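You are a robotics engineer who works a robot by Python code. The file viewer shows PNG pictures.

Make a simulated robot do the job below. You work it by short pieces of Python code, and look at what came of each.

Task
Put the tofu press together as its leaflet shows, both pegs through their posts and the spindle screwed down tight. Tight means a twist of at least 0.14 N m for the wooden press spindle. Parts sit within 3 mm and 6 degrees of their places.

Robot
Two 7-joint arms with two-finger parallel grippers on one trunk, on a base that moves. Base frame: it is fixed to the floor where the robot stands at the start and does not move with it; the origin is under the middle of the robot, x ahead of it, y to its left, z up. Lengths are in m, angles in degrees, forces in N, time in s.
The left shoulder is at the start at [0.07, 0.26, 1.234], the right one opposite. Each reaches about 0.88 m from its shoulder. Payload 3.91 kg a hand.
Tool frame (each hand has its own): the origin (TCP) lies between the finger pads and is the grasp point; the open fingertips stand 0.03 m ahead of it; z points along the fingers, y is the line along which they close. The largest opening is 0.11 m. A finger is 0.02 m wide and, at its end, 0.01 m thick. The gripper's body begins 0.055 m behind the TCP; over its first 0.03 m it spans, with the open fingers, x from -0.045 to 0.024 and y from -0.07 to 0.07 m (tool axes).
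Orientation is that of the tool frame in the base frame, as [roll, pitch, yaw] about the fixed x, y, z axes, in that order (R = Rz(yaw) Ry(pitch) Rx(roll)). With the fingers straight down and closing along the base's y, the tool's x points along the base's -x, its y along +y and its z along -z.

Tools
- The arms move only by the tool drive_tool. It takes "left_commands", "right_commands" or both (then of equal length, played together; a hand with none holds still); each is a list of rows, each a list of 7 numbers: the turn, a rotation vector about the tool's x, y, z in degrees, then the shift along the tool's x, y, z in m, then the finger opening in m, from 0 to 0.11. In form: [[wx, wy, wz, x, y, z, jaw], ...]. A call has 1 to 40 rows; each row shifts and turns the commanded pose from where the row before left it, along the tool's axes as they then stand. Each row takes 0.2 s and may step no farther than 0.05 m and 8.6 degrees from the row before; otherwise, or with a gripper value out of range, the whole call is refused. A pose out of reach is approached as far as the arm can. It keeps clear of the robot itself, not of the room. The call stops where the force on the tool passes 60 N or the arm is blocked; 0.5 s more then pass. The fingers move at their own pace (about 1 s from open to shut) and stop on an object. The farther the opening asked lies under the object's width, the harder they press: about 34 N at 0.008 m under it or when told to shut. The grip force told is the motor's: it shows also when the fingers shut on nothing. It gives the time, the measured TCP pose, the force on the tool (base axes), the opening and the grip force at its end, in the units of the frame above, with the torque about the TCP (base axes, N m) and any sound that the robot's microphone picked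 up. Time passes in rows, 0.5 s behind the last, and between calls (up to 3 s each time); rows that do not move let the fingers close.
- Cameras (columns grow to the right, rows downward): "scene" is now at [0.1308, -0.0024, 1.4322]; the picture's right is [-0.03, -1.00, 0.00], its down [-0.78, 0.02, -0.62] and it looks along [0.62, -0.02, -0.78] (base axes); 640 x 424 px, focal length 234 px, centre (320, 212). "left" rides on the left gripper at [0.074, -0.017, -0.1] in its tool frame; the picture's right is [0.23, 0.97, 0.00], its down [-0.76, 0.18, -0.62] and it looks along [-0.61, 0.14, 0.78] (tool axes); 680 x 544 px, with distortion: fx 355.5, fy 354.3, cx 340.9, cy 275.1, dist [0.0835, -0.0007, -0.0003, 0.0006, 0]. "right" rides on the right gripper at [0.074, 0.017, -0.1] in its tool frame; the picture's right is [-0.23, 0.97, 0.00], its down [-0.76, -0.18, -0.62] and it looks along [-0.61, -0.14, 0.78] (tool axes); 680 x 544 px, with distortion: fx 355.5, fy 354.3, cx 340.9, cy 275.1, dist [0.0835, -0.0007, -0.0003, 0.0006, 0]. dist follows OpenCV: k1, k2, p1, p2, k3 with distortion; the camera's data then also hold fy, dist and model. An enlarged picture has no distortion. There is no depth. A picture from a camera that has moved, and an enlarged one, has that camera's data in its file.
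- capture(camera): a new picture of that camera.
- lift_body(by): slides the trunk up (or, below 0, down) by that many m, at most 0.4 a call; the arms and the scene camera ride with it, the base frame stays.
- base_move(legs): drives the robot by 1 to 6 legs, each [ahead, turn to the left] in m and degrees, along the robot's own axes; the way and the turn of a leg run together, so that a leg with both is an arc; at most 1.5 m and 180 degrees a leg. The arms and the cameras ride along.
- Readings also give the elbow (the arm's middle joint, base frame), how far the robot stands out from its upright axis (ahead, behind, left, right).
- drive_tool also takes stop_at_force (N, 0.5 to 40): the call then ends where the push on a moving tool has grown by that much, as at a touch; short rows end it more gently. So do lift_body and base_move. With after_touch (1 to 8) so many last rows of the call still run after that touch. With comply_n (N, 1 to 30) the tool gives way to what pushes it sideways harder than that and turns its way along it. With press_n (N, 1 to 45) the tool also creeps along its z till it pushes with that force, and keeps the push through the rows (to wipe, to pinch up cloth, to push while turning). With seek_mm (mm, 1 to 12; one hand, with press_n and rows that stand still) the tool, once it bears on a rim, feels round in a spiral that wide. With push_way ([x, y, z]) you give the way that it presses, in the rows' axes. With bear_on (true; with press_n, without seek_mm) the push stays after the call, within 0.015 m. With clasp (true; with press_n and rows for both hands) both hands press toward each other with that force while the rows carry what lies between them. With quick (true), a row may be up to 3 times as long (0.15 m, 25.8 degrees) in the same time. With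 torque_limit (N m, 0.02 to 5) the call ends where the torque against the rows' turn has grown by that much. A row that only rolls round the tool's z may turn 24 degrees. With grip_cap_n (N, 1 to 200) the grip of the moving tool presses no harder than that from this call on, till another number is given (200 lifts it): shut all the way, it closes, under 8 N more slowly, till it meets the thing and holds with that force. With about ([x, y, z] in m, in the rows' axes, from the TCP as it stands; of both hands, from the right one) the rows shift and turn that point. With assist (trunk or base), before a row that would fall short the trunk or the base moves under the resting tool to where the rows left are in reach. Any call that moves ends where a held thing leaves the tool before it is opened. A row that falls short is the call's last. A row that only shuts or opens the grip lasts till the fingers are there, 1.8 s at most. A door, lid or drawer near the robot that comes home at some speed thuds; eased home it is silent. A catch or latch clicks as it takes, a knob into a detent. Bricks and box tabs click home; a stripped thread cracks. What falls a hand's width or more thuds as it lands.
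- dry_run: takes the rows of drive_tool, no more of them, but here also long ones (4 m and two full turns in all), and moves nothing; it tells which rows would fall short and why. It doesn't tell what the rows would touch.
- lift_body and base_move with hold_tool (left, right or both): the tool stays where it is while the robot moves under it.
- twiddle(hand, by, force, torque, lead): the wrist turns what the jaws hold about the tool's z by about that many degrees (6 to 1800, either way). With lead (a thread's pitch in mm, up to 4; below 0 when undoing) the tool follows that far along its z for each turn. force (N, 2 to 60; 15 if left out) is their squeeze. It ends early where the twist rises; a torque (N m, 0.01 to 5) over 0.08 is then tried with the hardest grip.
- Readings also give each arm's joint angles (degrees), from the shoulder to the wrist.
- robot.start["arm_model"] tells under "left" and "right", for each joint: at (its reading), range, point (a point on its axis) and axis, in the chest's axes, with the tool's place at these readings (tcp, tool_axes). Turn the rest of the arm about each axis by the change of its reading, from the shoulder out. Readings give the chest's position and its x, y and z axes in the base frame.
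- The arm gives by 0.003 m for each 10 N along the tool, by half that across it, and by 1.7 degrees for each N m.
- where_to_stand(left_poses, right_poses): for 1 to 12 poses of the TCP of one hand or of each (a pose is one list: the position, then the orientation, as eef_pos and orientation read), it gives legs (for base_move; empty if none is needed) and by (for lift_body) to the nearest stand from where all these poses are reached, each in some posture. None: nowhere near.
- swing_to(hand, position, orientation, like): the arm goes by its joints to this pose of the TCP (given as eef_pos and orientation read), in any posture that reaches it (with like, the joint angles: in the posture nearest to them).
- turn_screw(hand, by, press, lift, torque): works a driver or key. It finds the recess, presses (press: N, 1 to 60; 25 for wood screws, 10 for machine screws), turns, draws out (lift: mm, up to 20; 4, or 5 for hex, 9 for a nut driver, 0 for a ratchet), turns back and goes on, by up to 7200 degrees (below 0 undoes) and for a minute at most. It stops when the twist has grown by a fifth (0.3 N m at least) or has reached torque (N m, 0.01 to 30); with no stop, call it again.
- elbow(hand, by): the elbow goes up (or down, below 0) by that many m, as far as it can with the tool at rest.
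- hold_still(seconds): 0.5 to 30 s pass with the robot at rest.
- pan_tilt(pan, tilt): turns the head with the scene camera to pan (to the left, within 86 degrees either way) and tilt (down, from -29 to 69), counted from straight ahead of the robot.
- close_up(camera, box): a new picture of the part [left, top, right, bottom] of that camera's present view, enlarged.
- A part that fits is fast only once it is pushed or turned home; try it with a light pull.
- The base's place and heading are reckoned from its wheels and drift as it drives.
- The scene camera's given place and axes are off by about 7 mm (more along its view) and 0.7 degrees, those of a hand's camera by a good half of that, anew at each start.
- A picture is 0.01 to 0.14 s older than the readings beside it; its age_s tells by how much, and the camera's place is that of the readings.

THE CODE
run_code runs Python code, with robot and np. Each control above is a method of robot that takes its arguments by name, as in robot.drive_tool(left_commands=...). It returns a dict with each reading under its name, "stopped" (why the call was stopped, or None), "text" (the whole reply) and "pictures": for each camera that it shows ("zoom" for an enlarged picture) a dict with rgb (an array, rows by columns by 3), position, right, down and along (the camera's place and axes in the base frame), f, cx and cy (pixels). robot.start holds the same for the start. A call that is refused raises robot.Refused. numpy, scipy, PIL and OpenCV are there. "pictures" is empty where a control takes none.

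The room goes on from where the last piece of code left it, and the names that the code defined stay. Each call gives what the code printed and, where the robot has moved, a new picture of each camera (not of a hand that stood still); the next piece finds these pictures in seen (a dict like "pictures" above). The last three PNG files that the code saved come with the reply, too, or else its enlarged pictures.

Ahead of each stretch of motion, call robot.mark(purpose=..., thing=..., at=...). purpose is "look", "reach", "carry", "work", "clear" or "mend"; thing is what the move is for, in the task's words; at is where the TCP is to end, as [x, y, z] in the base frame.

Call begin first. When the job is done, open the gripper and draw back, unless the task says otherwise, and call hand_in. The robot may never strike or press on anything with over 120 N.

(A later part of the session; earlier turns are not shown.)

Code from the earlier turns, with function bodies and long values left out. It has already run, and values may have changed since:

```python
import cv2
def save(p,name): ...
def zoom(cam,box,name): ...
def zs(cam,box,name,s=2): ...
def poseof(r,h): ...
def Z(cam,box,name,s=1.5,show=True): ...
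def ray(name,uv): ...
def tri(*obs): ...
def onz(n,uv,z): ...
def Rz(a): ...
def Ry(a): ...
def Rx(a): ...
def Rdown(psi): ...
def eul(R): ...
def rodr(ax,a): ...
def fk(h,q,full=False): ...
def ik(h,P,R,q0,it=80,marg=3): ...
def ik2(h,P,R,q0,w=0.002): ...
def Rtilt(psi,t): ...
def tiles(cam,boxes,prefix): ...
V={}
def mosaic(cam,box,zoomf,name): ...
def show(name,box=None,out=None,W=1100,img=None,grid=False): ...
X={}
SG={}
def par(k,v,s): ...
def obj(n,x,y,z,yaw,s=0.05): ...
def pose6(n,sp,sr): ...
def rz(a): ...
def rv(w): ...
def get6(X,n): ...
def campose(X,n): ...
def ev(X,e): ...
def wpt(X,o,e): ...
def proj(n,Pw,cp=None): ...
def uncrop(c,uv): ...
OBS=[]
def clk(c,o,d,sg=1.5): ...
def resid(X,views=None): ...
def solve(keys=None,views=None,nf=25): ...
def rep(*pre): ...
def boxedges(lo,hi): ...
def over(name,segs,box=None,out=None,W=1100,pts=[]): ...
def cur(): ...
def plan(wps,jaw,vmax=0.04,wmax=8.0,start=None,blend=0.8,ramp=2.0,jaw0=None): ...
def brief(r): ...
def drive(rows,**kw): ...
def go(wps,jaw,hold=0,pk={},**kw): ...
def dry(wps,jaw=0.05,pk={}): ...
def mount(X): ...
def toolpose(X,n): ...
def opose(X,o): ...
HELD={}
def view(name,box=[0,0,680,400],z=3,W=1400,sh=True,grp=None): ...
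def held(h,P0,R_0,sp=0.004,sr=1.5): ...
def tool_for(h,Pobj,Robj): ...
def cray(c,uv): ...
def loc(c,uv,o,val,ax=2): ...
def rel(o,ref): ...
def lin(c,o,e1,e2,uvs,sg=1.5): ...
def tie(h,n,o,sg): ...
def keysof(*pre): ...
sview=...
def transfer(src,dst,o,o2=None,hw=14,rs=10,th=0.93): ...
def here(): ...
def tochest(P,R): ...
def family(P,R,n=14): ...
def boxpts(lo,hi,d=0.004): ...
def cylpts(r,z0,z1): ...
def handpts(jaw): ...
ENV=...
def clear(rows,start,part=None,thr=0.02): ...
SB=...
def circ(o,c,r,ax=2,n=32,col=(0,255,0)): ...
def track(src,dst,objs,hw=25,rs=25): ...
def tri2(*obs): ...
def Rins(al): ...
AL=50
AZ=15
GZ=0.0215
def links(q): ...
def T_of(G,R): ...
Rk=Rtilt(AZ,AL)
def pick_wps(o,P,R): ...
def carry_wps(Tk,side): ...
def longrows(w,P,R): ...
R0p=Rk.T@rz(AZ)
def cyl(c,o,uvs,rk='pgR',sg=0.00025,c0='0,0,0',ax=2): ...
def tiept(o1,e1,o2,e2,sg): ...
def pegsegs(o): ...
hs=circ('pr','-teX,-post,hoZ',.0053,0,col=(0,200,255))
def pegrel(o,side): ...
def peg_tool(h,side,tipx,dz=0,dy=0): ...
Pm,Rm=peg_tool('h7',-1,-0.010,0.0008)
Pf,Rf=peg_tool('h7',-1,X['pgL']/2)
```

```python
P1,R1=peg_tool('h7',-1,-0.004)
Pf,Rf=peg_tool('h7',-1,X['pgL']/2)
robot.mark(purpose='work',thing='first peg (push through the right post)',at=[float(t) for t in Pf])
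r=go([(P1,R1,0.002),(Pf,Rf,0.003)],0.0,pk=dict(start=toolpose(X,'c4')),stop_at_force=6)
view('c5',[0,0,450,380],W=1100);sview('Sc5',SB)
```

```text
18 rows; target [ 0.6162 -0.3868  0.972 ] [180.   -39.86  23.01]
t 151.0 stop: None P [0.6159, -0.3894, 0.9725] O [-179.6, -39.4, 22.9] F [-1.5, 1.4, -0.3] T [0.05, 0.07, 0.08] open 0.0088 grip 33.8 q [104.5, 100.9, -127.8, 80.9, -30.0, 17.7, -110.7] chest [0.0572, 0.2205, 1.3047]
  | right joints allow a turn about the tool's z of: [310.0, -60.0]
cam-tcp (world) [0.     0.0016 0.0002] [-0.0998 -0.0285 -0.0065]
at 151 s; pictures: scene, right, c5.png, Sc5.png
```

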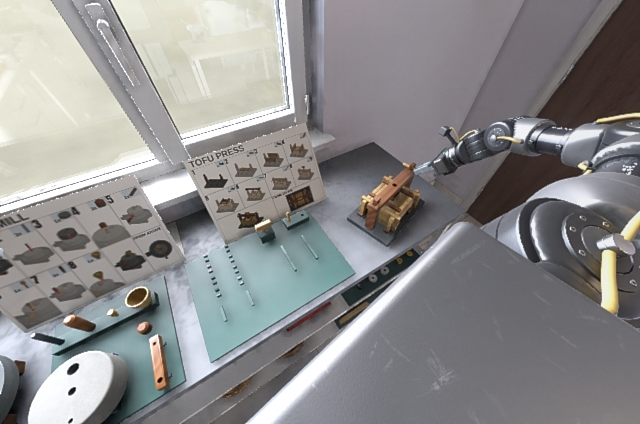

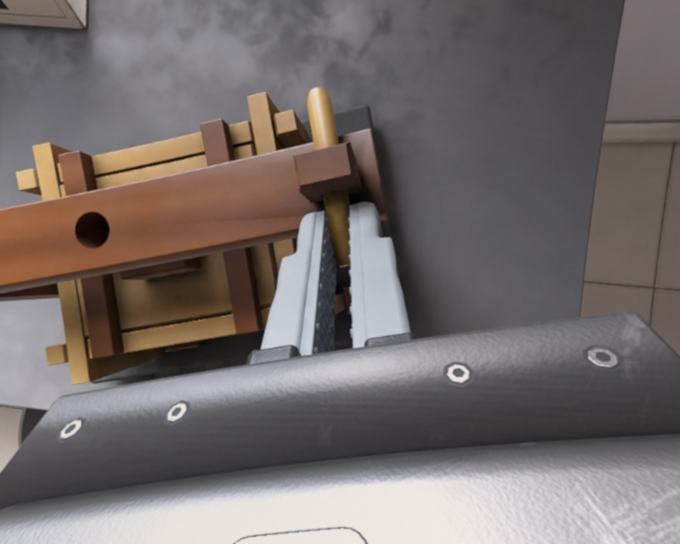

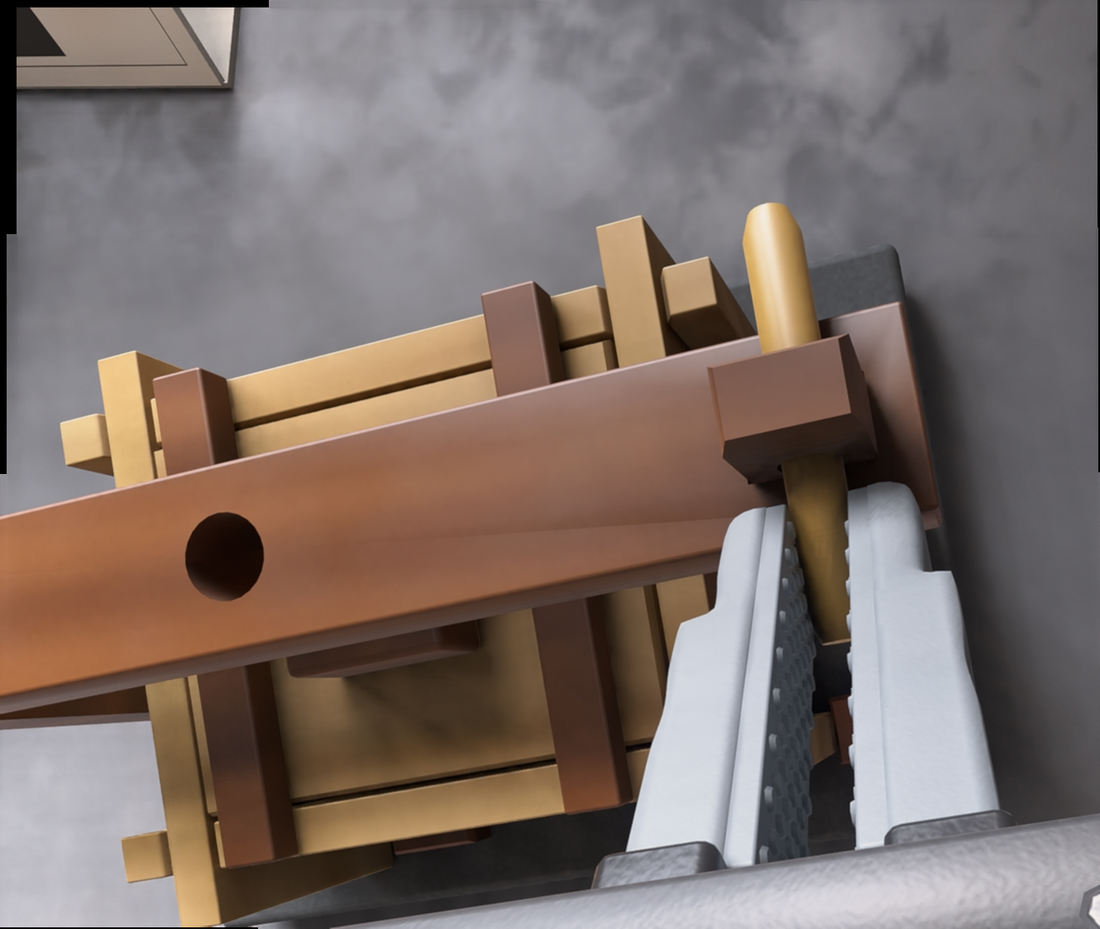

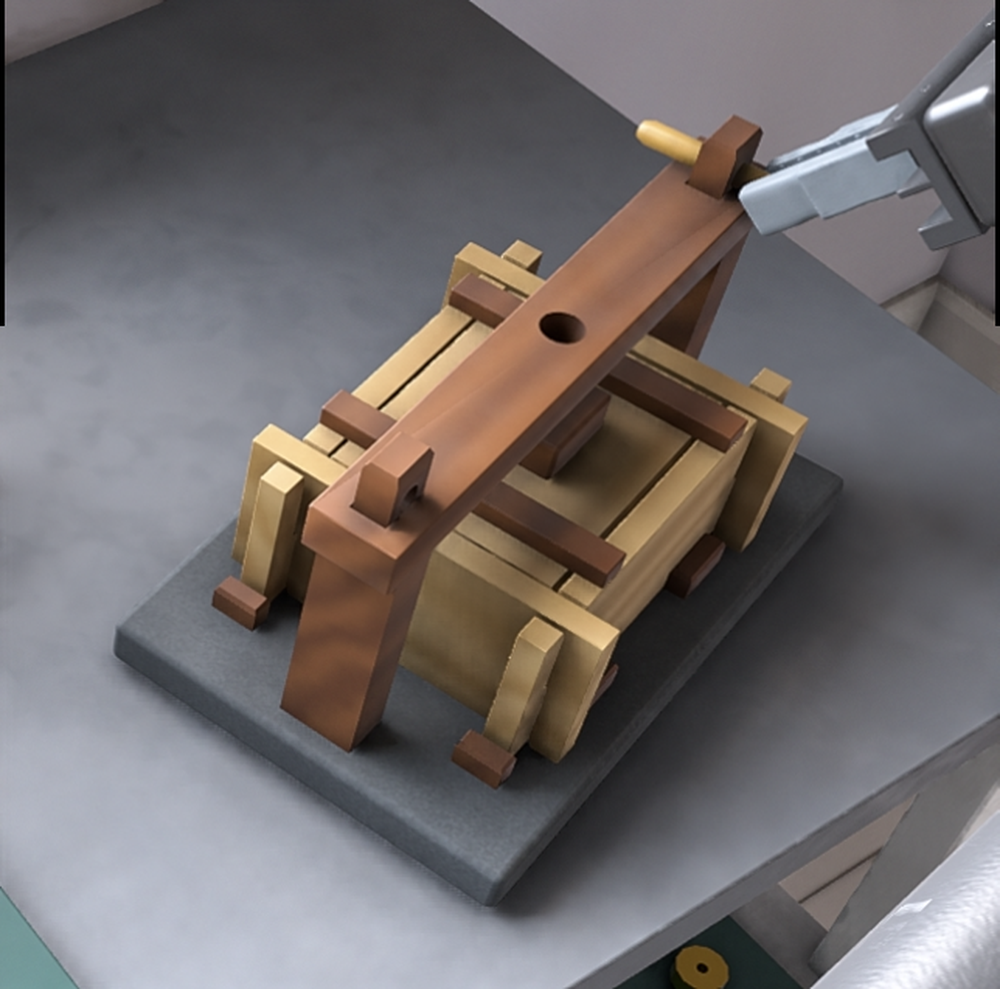

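```python
clk('c5','pr',{'ttX,-post+ttY,teH':(712,367),'ttX,-post-ttY,teH':(839,336),'-ttX,-post-ttY,teH':(851,412),'-ttX,-post+ttY,teH':(726,440)})
clk('c5','bmP',{'0,0,0':(225,557)})
clk('c5','eLo',{'-wT,eL,0':(97,360),'wT,eL,0':(134,350)});clk('c5','eRo',{'-wT,eL,0':(596,228),'wT,eL,0':(641,215)})
clk('c5','wN',{'-wL,wT,0':(121,837),'-wL,-wT,0':(127,882)});clk('c5','wF',{'-wL,wT,0':(60,422),'-wL,-wT,0':(66,465),'wL,wT,0':(708,256)})
clk('c5','lidP',{'batX,-batI,batZ':(481,294),'batX,-batO,batZ':(532,281),'-batX,-batI,batZ':(566,815),'-batX,batO,batZ':(226,868),'batX,batI,batZ':(198,367)})
solve(keysof('g_c5'),views=['c5']);pegrel('h7@c5',-1)
src=np.float32([uncrop('c1',uv)[1]-.5 for uv in [(403,305),(745,237),(772,461),(472,514)]])
v=V['c2'];show('c2',[500,420,960,870],'lf',900)
Hm=cv2.getPerspectiveTransform(np.float32([(196,195),(760,136),(786,503),(239,564)]),np.float32([(-135,90),(135,90),(135,-90),(-135,-90)]))
print(cv2.perspectiveTransform(np.float32([[(254,304),(269,451),(725,253),(736,400),(261,377),(730,326)]]),Hm))
```

```text
rms 0.51 nfev 6
head [-37.23  -0.59   0.53] tip [35.07 -0.47 -0.08]
[[[-113.5857   35.6492]
  [-114.3473  -36.0232]
  [ 114.0405   35.9983]
  [ 114.0757  -36.0877]
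  [-114.1754    0.2943]
  [ 113.8328    0.4401]]]
at 151 s; pictures: lf.png
```

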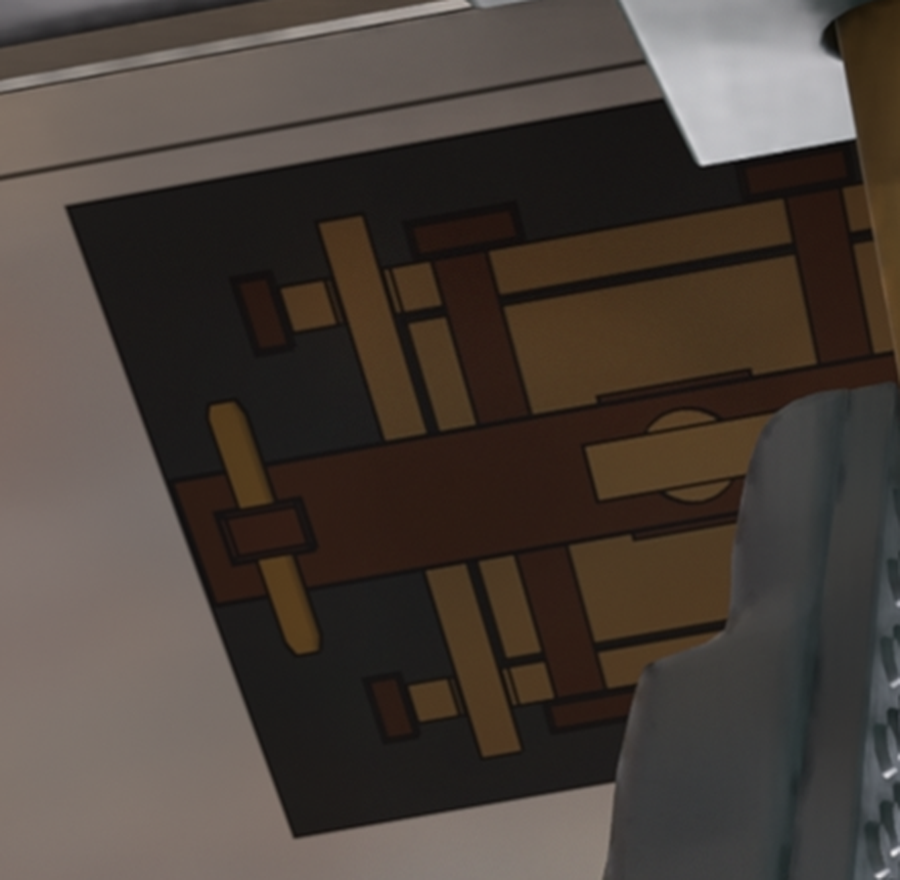

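```python
P,R=toolpose(X,'c5');vdir=rz(X['pr.w'])[:,0]
ENV['pegR']=('pr','-.036,-post-.005,.123','.036,-post+.005,.133');del ENV['p1']
Tk=T_of(wpt(X,'p1','0,0,-.0085'),Rk)+Rk[:,0]*0.001
P2=P+vdir*0.001
wps=[(P2-R[:,2]*0.03,R,0.015),(P2-R[:,2]*0.05+[0,0,0.04],R),([0.585,-0.16,1.05],Rtilt(19,40)@Rz(-105)),([0.63,0.03,1.03],Rtilt(AZ,AL-5)@Rz(-20)),(Tk-Rk[:,2]*0.06+[0,0,0.02],Rk),(Tk-Rk[:,2]*0.035,Rk,0.02)]
b=clear(plan(wps,0.03,start=(P2,R)),(P2,R))
if 'every row' in dry(wps,0.03,dict(start=(P2,R))):
    drive([[0,0,0]+[float(t) for t in R.T@vdir*0.001]+[0.0],[0]*6+[0.0]])
    robot.mark(purpose='clear',thing='first peg',at=[float(t) for t in wps[1][0]])
    drive([[0]*6+[0.03]])
    view('c6',[100,0,450,330],W=900)
    track('c5','c6',['pr','eRo','wF','lidP'])
    over('c6',circ('pr','.036,-post,hoZ',.003,0)+circ('pr','-.036,-post,hoZ',.003,0),out='c6',W=900)
```

```text
{('tenR', 'fing'): (7.1, 1), ('beam', 'fing'): (3.6, 1), ('pegR', 'fing'): (9.4, 2)}
31 every row is in reach
t 151.5 stop: None P [0.6169, -0.3881, 0.972] O [-179.7, -39.3, 22.9] F [-1.5, 0.6, 0.2] T [0.02, 0.0, 0.01] open 0.0088 grip 34.0 q [104.5, 100.9, -127.6, 81.0, -30.2, 17.4, -110.6] chest [0.0575, 0.2202, 1.3047]
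  | right joints allow a turn about the tool's z of: [310.0, -60.0]
t 152.3 stop: None P [0.6172, -0.3882, 0.9719] O [-179.7, -39.3, 22.9] F [0.3, 0.8, 0.1] T [-0.02, 0.03, 0.04] open 0.0299 grip 0.1 q [104.5, 100.8, -127.6, 81.0, -30.1, 17.4, -110.5] chest [0.0576, 0.2202, 1.3047]
  | right joints allow a turn about the tool's z of: [310.0, -60.0]
cam-tcp (world) [-0.0011 -0.0006  0.0023] [ 0.0075 -0.0993 -0.0292]
transferred 4
transferred 2
transferred 1
transferred 2
rms 0.47 nfev 7
at 152 s; pictures: scene, right, c6.png
```

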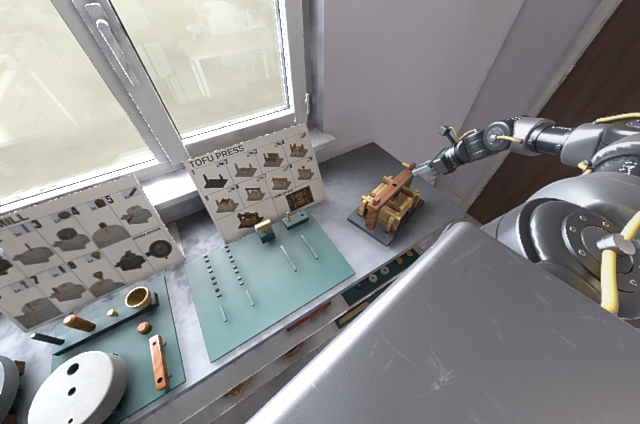

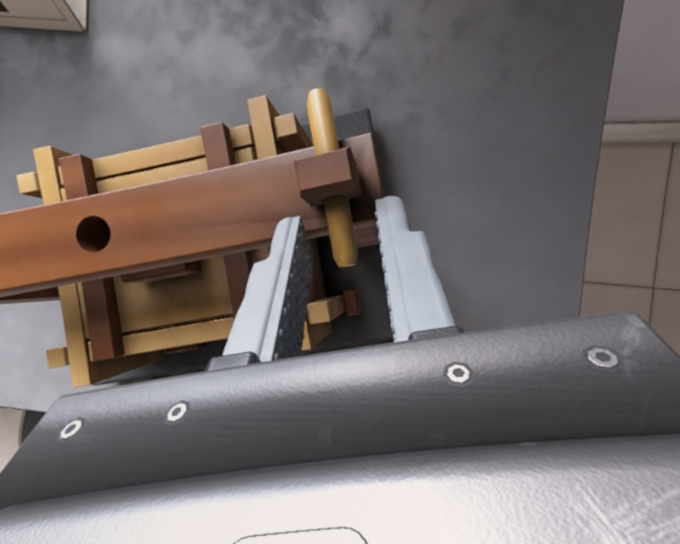

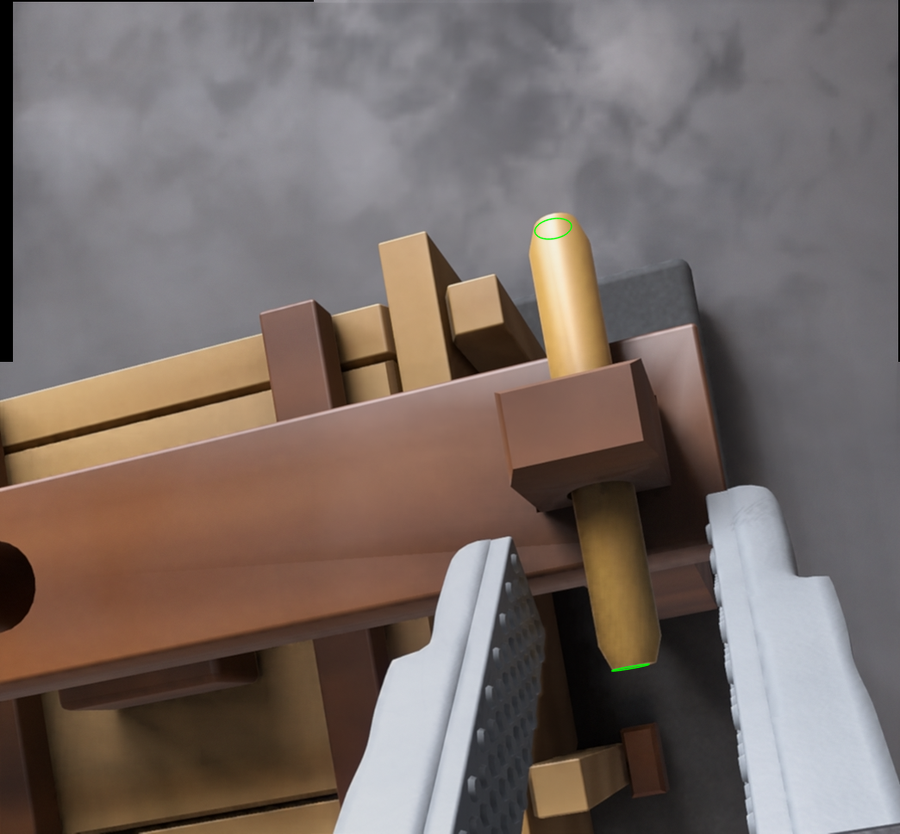

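```python
robot.mark(purpose='reach',thing='second peg',at=[float(t) for t in Tk])
r=go(wps,0.03,pk=dict(start=toolpose(X,'c6')))
view('d1')
```

```text
31 rows; target [0.6581 0.0821 0.9068] [-180.   50. -165.]
t 159.0 stop: None P [0.6581, 0.0822, 0.9067] O [179.8, 50.1, -165.1] F [1.1, 0.5, -0.3] T [0.0, 0.0, -0.01] open 0.0299 grip 0.1 q [72.9, 49.4, -121.9, 114.0, 5.0, -60.7, 106.0] chest [0.0561, 0.2203, 1.3044]
  | right joints allow a turn about the tool's z of: [170.0, -290.0]
cam-tcp (world) [-0.0014 -0.0001  0.0013] [0.05   0.1157 0.0716]
at 159 s; pictures: scene, right, d1.png
```

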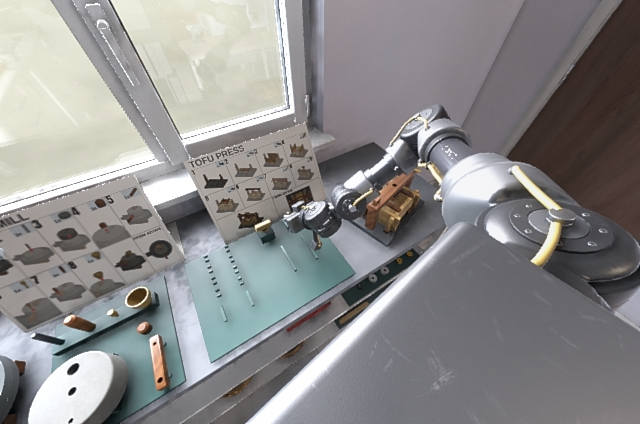

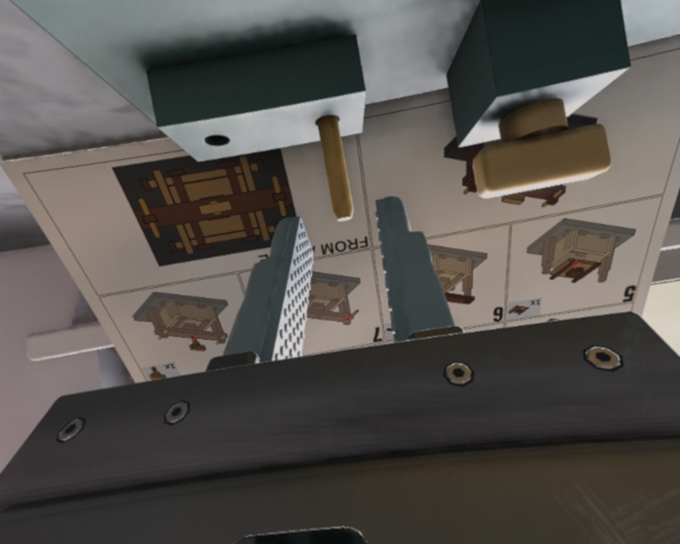

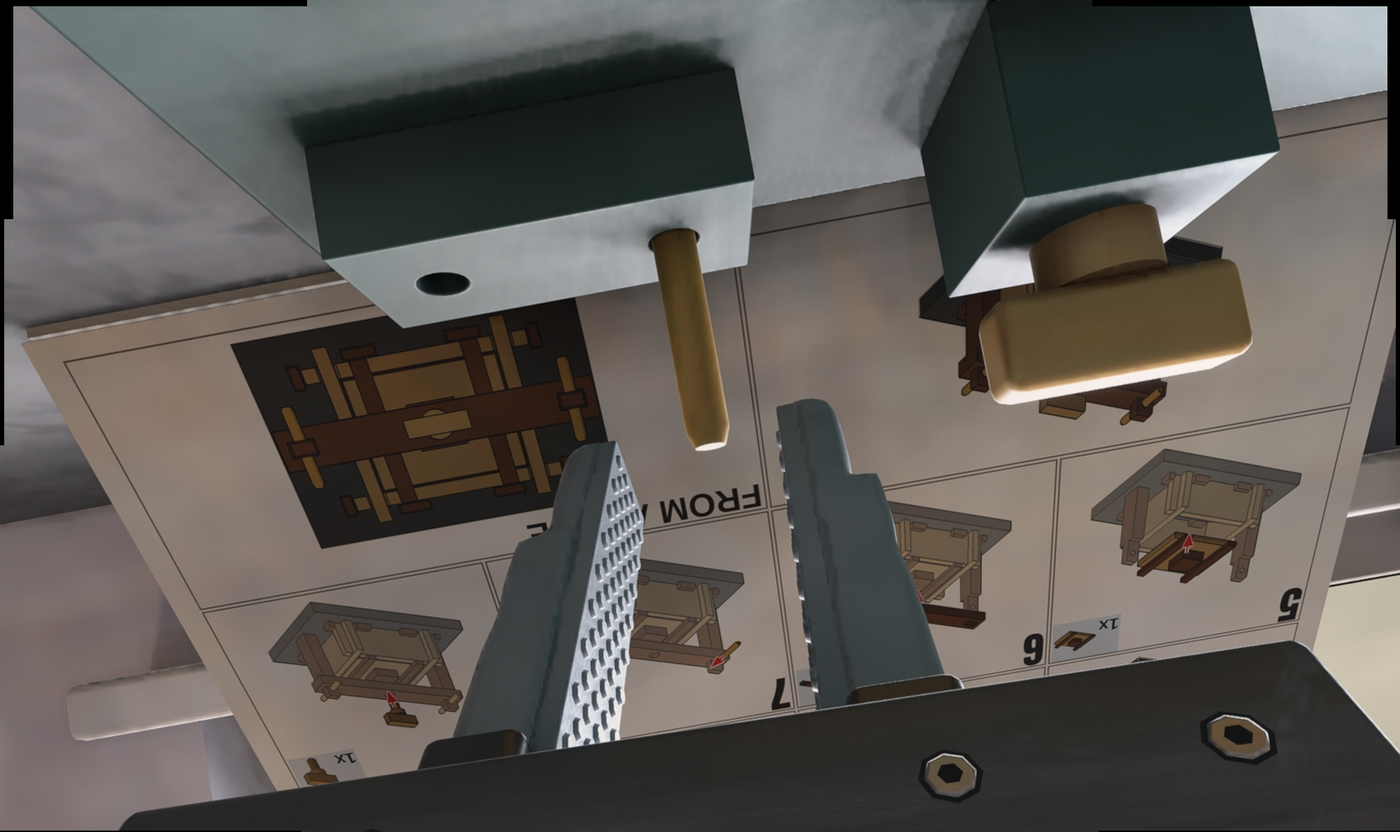

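```python
clk('d1','ho',{'-hoX,hoY,0':(754,179),'-hoX,-hoY,0':(323,259),'hoX,-hoY,0':(404,328),'hoX,hoY,0':(748,264)});clk('d1','p1',{'0,0,0':(710,446)})
solve(keysof('g_d1'),views=['d1']);print(rel('p1','T:d1'))
X['sp.x'],X['sp.y'],X['sp.z']=0.688,0.1856,0.883
print('spindle face',[loc('d1',uv,'sp',-0.009,0) for uv in [(1005,390),(1250,345),(1232,260),(995,298)]])
ENV['sp']=('sp','-.009,-.028,-.07','.009,.028,.003')
rows=plan([(Tk-Rk[:,2]*0.015,Rk,0.015),(Tk,Rk,0.01)],0.03,start=toolpose(X,'d1'))
b=clear(rows,toolpose(X,'d1'))
if min([v[0] for v in b.values()]+[1])>0.008:
    r=drive(rows+[[0]*6+[0.03],[0]*6+[0.0]])
    view('d2')
```

```text
rms 0.4 nfev 5
(array([-7.67, -0.82, 52.3 ]), array([ 162.54,  -47.64, -157.21]))
spindle face [array([ -9. , -29.3,  -1.9]), array([-9. , 23.3, -2.1]), array([ -9. ,  23.3, -20.8]), array([ -9. , -27.7, -21.8])]
{}
t 161.1 stop: None P [0.6881, 0.0885, 0.8829] O [179.7, 50.1, -165.1] F [-0.1, 0.2, 0.0] T [0.02, -0.02, 0.03] open 0.0085 grip 34.1 q [71.9, 46.1, -121.7, 105.8, 3.6, -55.8, 108.5] chest [0.0576, 0.2201, 1.3041]
  | right joints allow a turn about the tool's z of: [180.0, -300.0]
cam-tcp (world) [-0.0017  0.001   0.0011] [0.0034 0.0012 0.0292]
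at 161 s; pictures: scene, right, d2.png
```

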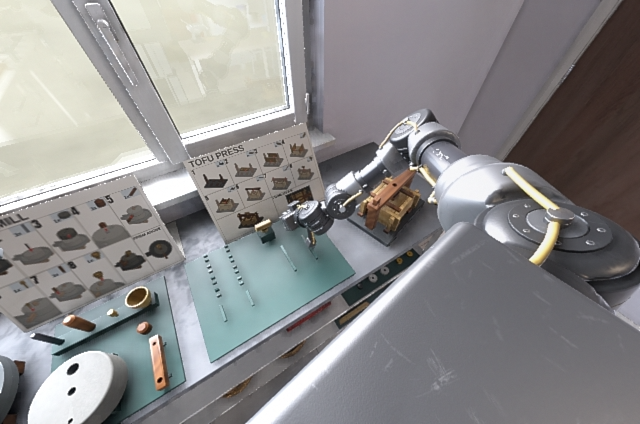

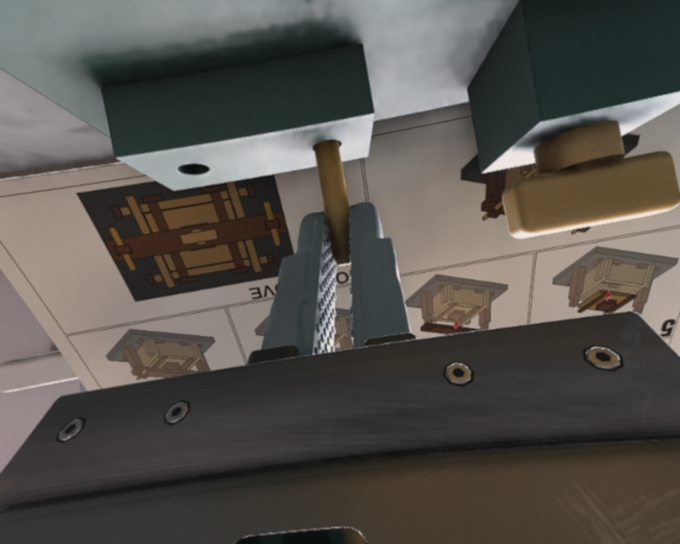

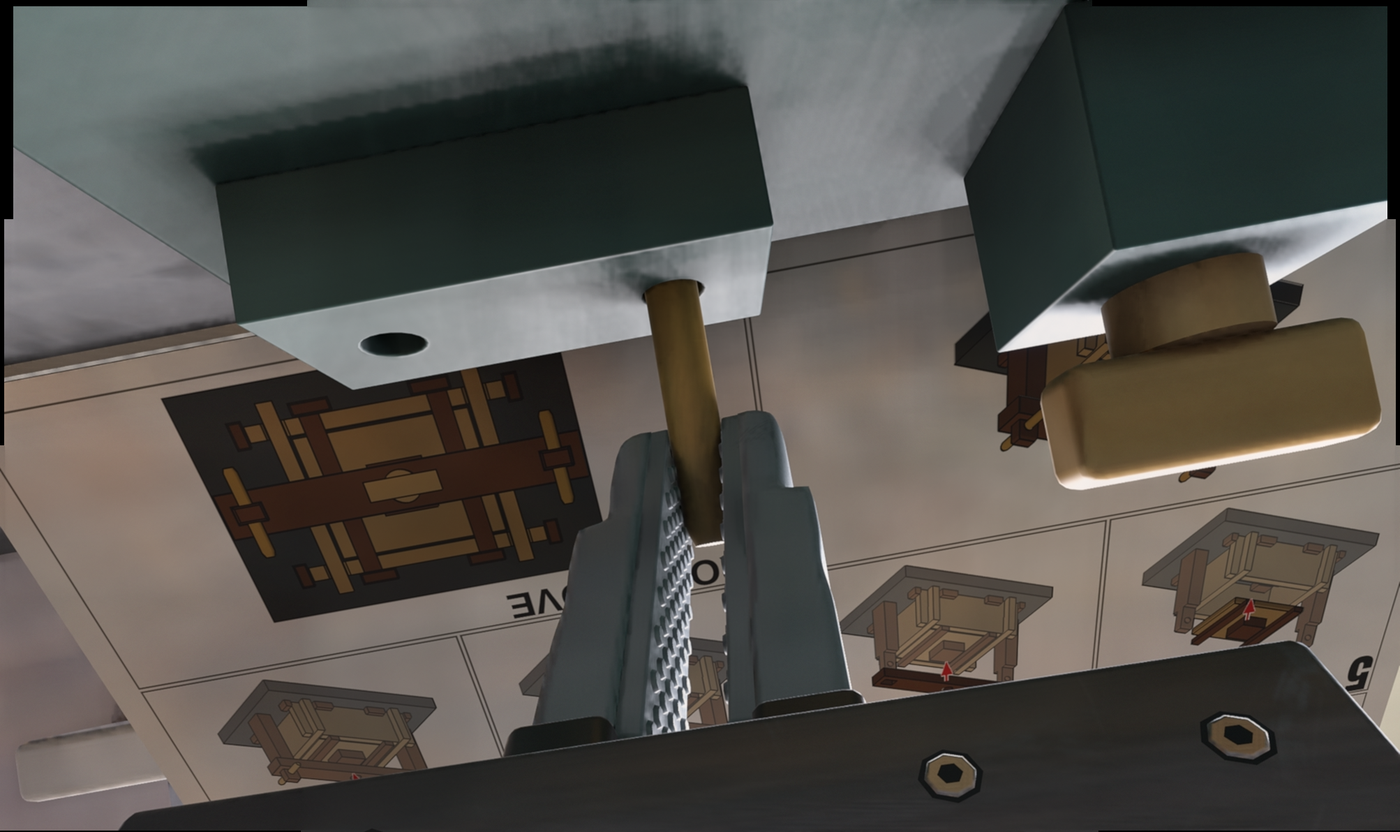

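```python
clk('d2','ho',{'-hoX,hoY,0':(773,223),'-hoX,-hoY,0':(236,323),'hoX,-hoY,0':(353,389),'hoX,hoY,0':(761,314)})
held('h8',np.array([0,0,GZ])+R0p@[0,0,.0085],R0p,0.002,1.5)
cyl('d2','h8@d2',[(647,302),(667,425),(701,298),(719,412)]);clk('d2','h8@d2',{'0,0,0':(715,542)},2.5)
tiept('h8@d2','0,0,0','p1','0,0,0',np.array([.0004,.001,.0002]));tiept('h8@d2','0,0,-.06','p1','0,0,-.06',np.array([.0005,.0005,.001]))
solve(keysof('g_d2','h8'));rep('g_d2','h8')
Pf,Rf=peg_tool('h8',1,X['pgL']/2);Pm,Rm=peg_tool('h8',1,-0.016,0.004)
clear(plan([(Pf,Rf)],0.0088,start=(Pm,Rm)),(Pm,Rm))
P,R=toolpose(X,'d2')
wps=[(P+[0,0,0.035],Rk,0.015),(P+[-0.01,0,0.11],Rk),([0.60,-0.03,1.075],Rtilt(19,42)@Rz(-85)),(Pm-vdir*0.012+[0,0,0.06],Rm),(Pm,Rm,0.018)]
b=clear(plan(wps,0,start=(P,R)),(P,R),('h8','-.005,-.005,-pgL','.005,.005,0',0.009))
if 'every row' in dry(wps,0.0,dict(start=(P,R))):
    robot.mark(purpose='carry',thing='second peg',at=[float(t) for t in Pf])
    r=go(wps,0.0,pk=dict(start=(P,R)))
    view('d3');sview('Sd3',SB)
```

```text
rms 0.76 nfev 6
g_d2.t0=-0.21±0.34 g_d2.r0=0.01±0.06 g_d2.t1=-0.48±0.23 g_d2.r1=0.02±0.07 g_d2.t2=-0.43±0.24 g_d2.r2=-0.02±0.07 h8.t0=-0.30±0.32 h8.r0=-0.24±1.18 h8.t1=0.09±0.27 h8.r1=0.00±0.57 h8.t2=-2.18±0.46 h8.r2=0.28±1.02
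{('beam', 'fing'): (0.1, 3), ('tenL', 'fing'): (5.8, 3), ('postL', 'fing'): (16.9, 3)}
{('hold', 'part'): (-15.1, 1), ('table', 'part'): (-1.1, 1), ('tenL', 'part'): (8.9, 33), ('beam', 'part'): (4.5, 33)}
33 every row is in reach
33 rows; target [ 0.4784 -0.1982  0.9726] [-180.    -40.     23.44]
t 168.1 stop: None P [0.477, -0.1985, 0.9721] O [179.4, -40.0, 23.5] F [-0.3, -0.2, 0.3] T [-0.02, -0.01, 0.02] open 0.0085 grip 33.8 q [111.7, 124.2, -130.5, 131.6, -38.3, -19.4, -104.7] chest [0.0568, 0.2197, 1.3057]
  | right joints allow a turn about the tool's z of: [270.0, -60.0]
cam-tcp (world) [-0.0015 -0.0002  0.0017] [ 0.0717 -0.1273  0.0022]
at 168 s; pictures: scene, right, d3.png, Sd3.png
```

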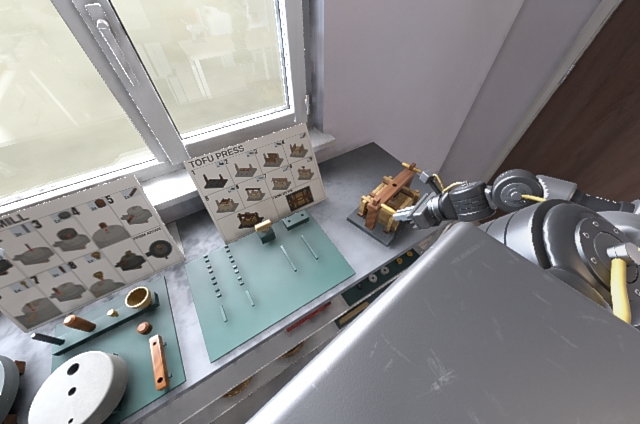

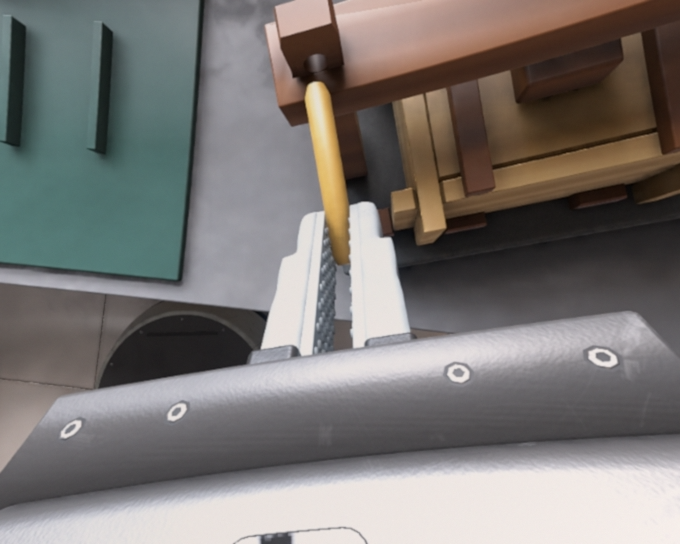

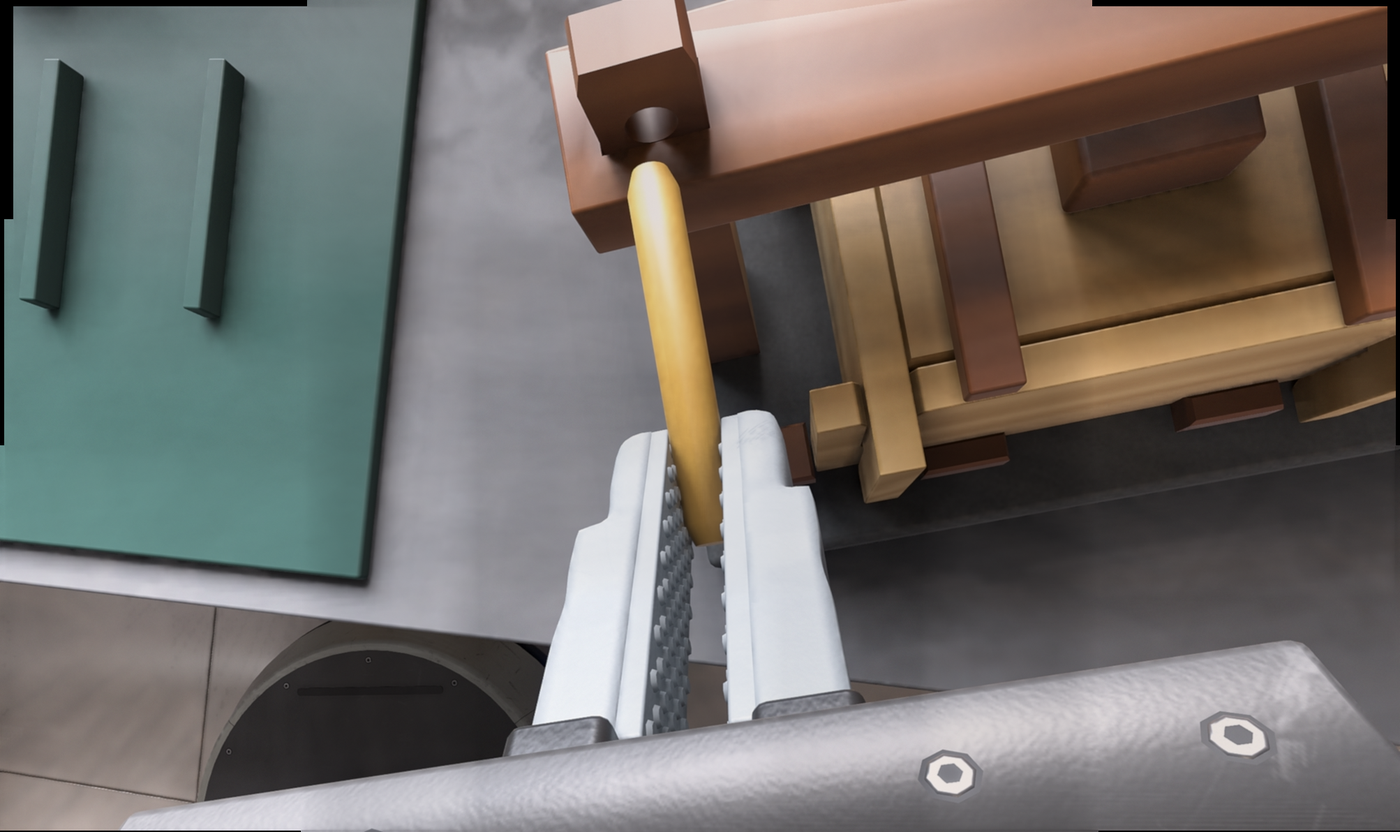

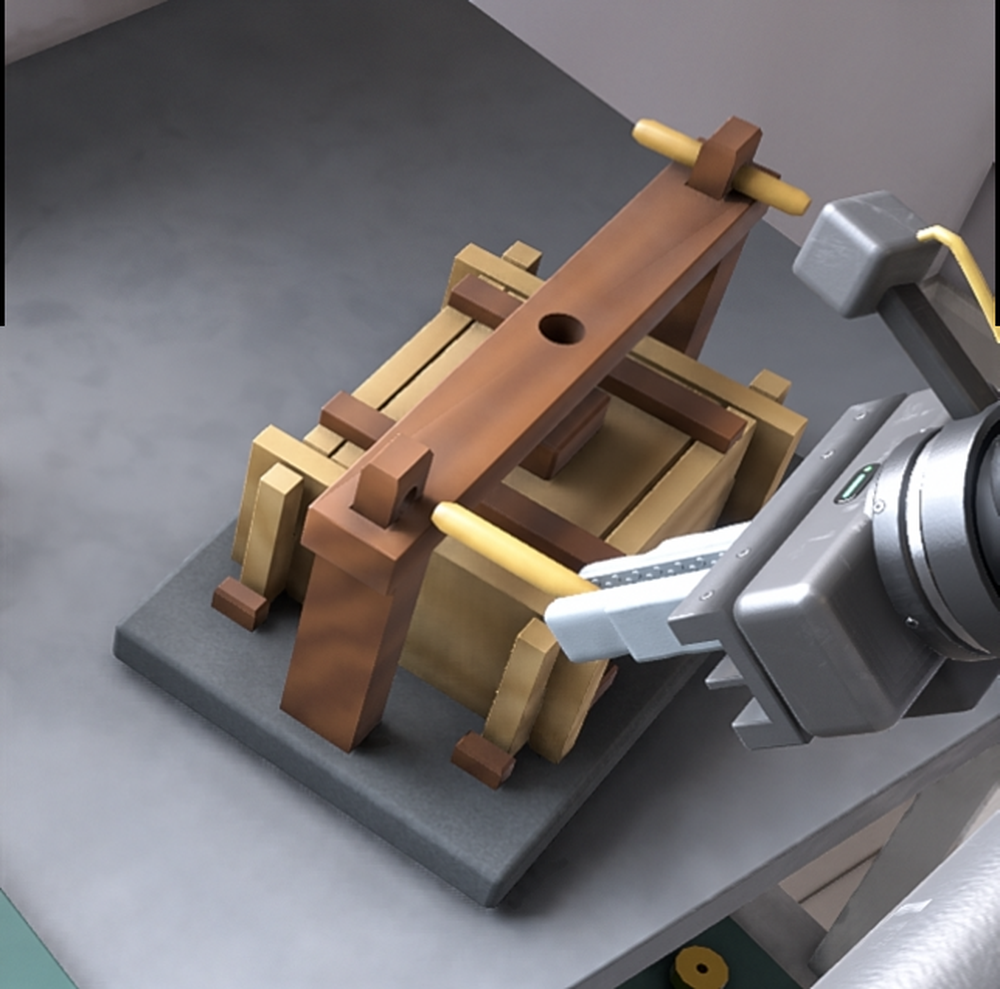

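```python
for o in ['pr','eLo','eRo','bmP']: transfer('Sc3','Sd3',o)
clk('d3','pr',{'ttX,post+ttY,teH':(568,16),'-ttX,post+ttY,teH':(577,75),'-ttX,post-ttY,teH':(682,46),'-teX,post,hoZ':(652,125),'-poX,post-poY,0':(760,352),'-ocO,cyI,0':(1009,461),'-ocO,-cyO,0':(1283,409)})
clk('d3','eLo',{'-wT,-eL,0':(885,476),'wT,-eL,0':(925,469)});clk('d3','wN',{'-wL,wT,0':(810,390),'-wL,-wT,0':(815,434),'sI,wT,0':(1335,281)})
clk('d3','lidP',{'-batX,batO,batZ':(973,395),'-batX,batI,batZ':(1025,383)});clk('d3','bmP',{'-bmS,bmL,-.02':(598,254)})
solve(keysof('g_d3','g_Sd3'));rep('g_d3');pegrel('h8@d3',1)
hs=circ('pr','-teX,post,hoZ',.0053,0,col=(0,200,255))
over('d3',pegsegs('h8@d3')+hs,[800,50,1200,820],W=1100);over('Sd3',pegsegs('h8@d3')+hs,[215,270,415,420],W=1200)
```

```text
transferred 8
transferred 2
transferred 0
transferred 3
rms 1.83 nfev 6
g_d3.t0=-0.11±0.26 g_d3.r0=0.01±0.06 g_d3.t1=0.36±0.25 g_d3.r1=0.01±0.06 g_d3.t2=-1.03±0.29 g_d3.r2=0.04±0.06
head [-90.68   1.21   4.24] tip [-18.37   0.85   4.43]
at 168 s; pictures: d3_o.png, Sd3_o.png
```

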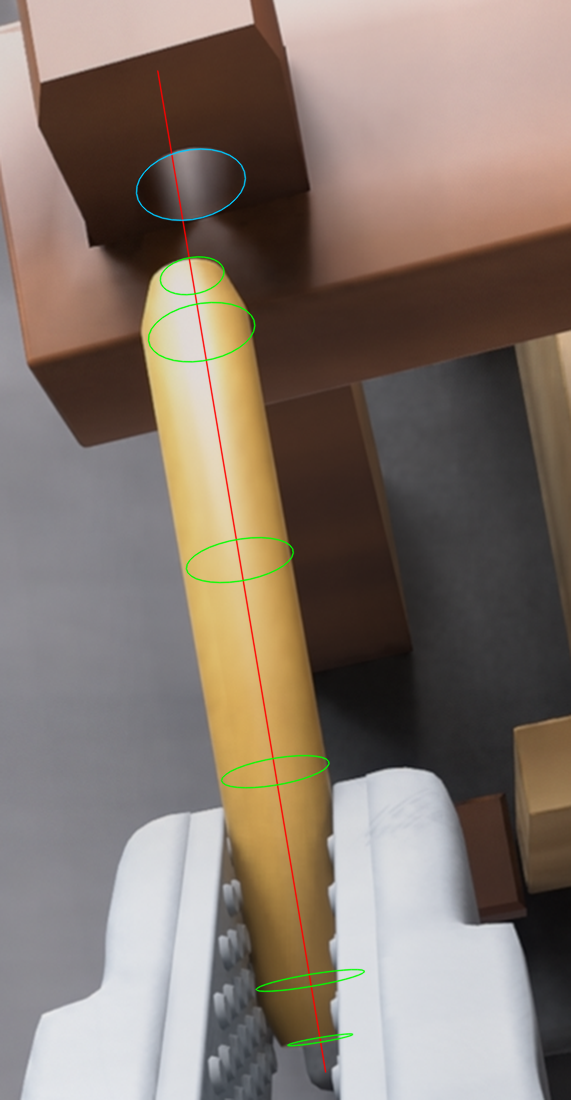

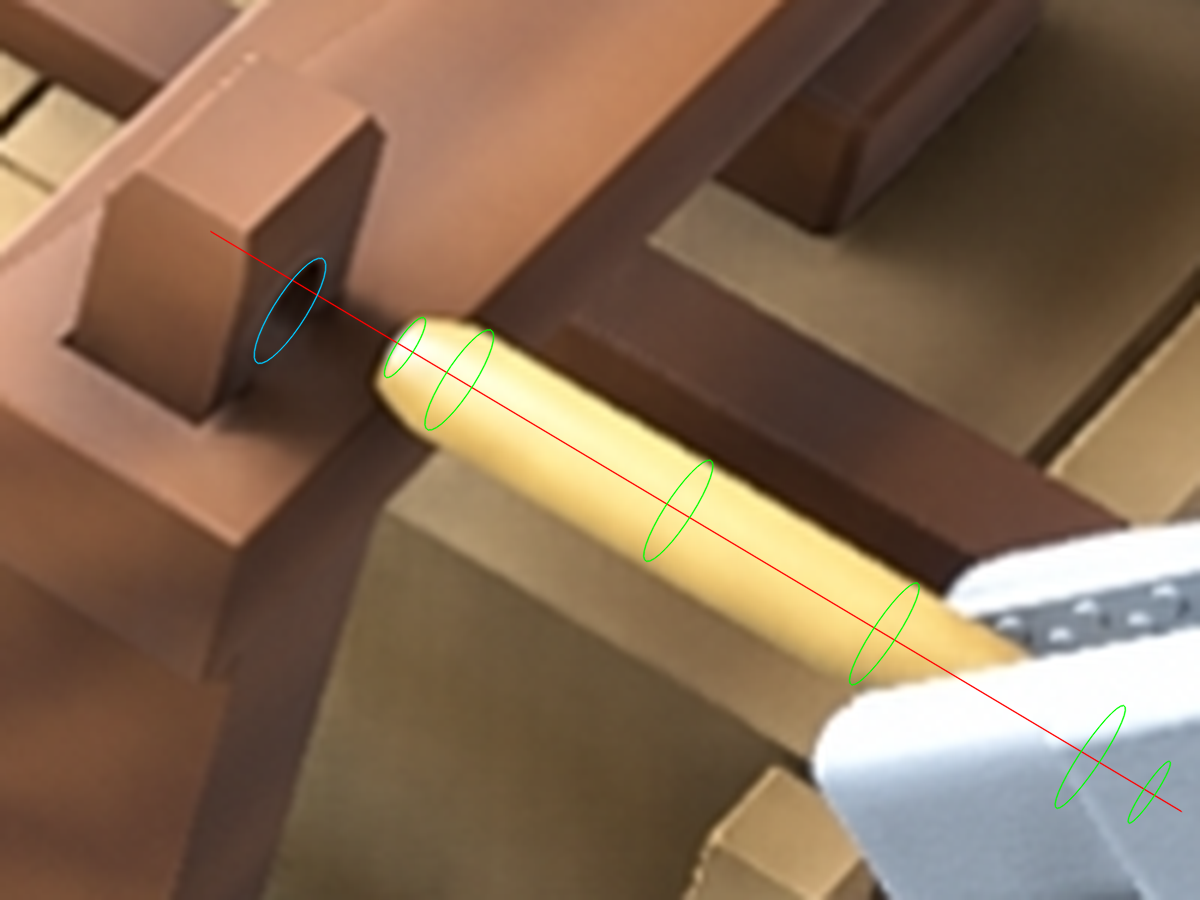

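```python
def prune(views,th=5):
    for o in list(OBS):
        if o[0] in views:
            e=np.linalg.norm(proj(o[0],wpt(X,o[1],o[2]))-o[3])/o[4]
            if e>th: print('drop',o[:3],round(e,1));OBS[:]=[x for x in OBS if x is not o]
prune(['d3','Sd3'])
cyl('Sd3_o','h8@d3',[(490,328),(708,460),(915,584),(428,437),(645,568),(848,690)],sg=0.0003)
cyl('d3_o','h8@d3',[(142,335),(183,570),(220,780),(250,322),(291,550),(329,762)])
clk('d3_o','h8@d3',{'0,0,-pgL':(188,278),'0,0,0':(320,1042)},3);clk('Sd3_o','h8@d3',{'0,0,-pgL':(401,351)},4)
solve(keysof('g_d3','g_Sd3','g_d2','h8'));rep('h8');pegrel('h8@d3',1)
Pm,Rm=peg_tool('h8',1,-0.010,0.0007)
r=go([(Pm,Rm,0.004)],0.0,pk=dict(start=toolpose(X,'d3')))
view('d4',[220,0,680,380],W=1100);sview('Sd4',SB)
for o in ['pr','eLo','eRo','bmP']: transfer('Sc3','Sd4',o)
for o in ['pr','eLo','bmP','wN','lidP']: transfer('d3','d4',o,hw=20,rs=25)
solve(keysof('g_d4','g_Sd4'));rep('g_d4');pegrel('h8@d4',1)
over('Sd4',pegsegs('h8@d4')+hs,[215,270,415,420],out='Sd4',W=1000)
```

```text
drop ('d3', 'pr', '-ocO,cyI,0') 5.9
drop ('d3', 'pr', '-ocO,-cyO,0') 14.1
drop ('d3', 'wN', 'sI,wT,0') 78.2
rms 0.76 nfev 4
h8.t0=-0.47±0.25 h8.r0=-0.04±1.16 h8.t1=0.16±0.15 h8.r1=0.18±0.35 h8.t2=-2.15±0.34 h8.r2=0.05±0.97
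head [-90.65   1.13   3.82] tip [-18.34   1.17   4.26]
5 rows; target [ 0.4841 -0.1957  0.9695] [-180.    -39.82   23.14]
t 169.4 stop: None P [0.484, -0.196, 0.9692] O [179.9, -39.6, 23.2] F [-0.7, 0.3, 0.5] T [0.0, 0.02, 0.01] open 0.0085 grip 33.9 q [112.8, 122.2, -132.3, 130.6, -37.7, -19.8, -103.7] chest [0.0566, 0.2197, 1.3057]
  | right joints allow a turn about the tool's z of: [270.0, -60.0]
cam-tcp (world) [-0.001   0.001  -0.0004] [ 0.0943 -0.1198  0.0536]
transferred 8
transferred 2
transferred 0
transferred 3
transferred 4
transferred 1
transferred 1
transferred 2
transferred 2
rms 0.75 nfev 5
g_d4.t0=0.55±0.28 g_d4.r0=-0.00±0.06 g_d4.t1=-0.32±0.26 g_d4.r1=-0.02±0.06 g_d4.t2=-0.19±0.36 g_d4.r2=-0.01±0.07
head [-82.17   0.85  -0.12] tip [-9.86  0.91 -0.18]
at 169 s; pictures: scene, right, d4.png, Sd4.png
```

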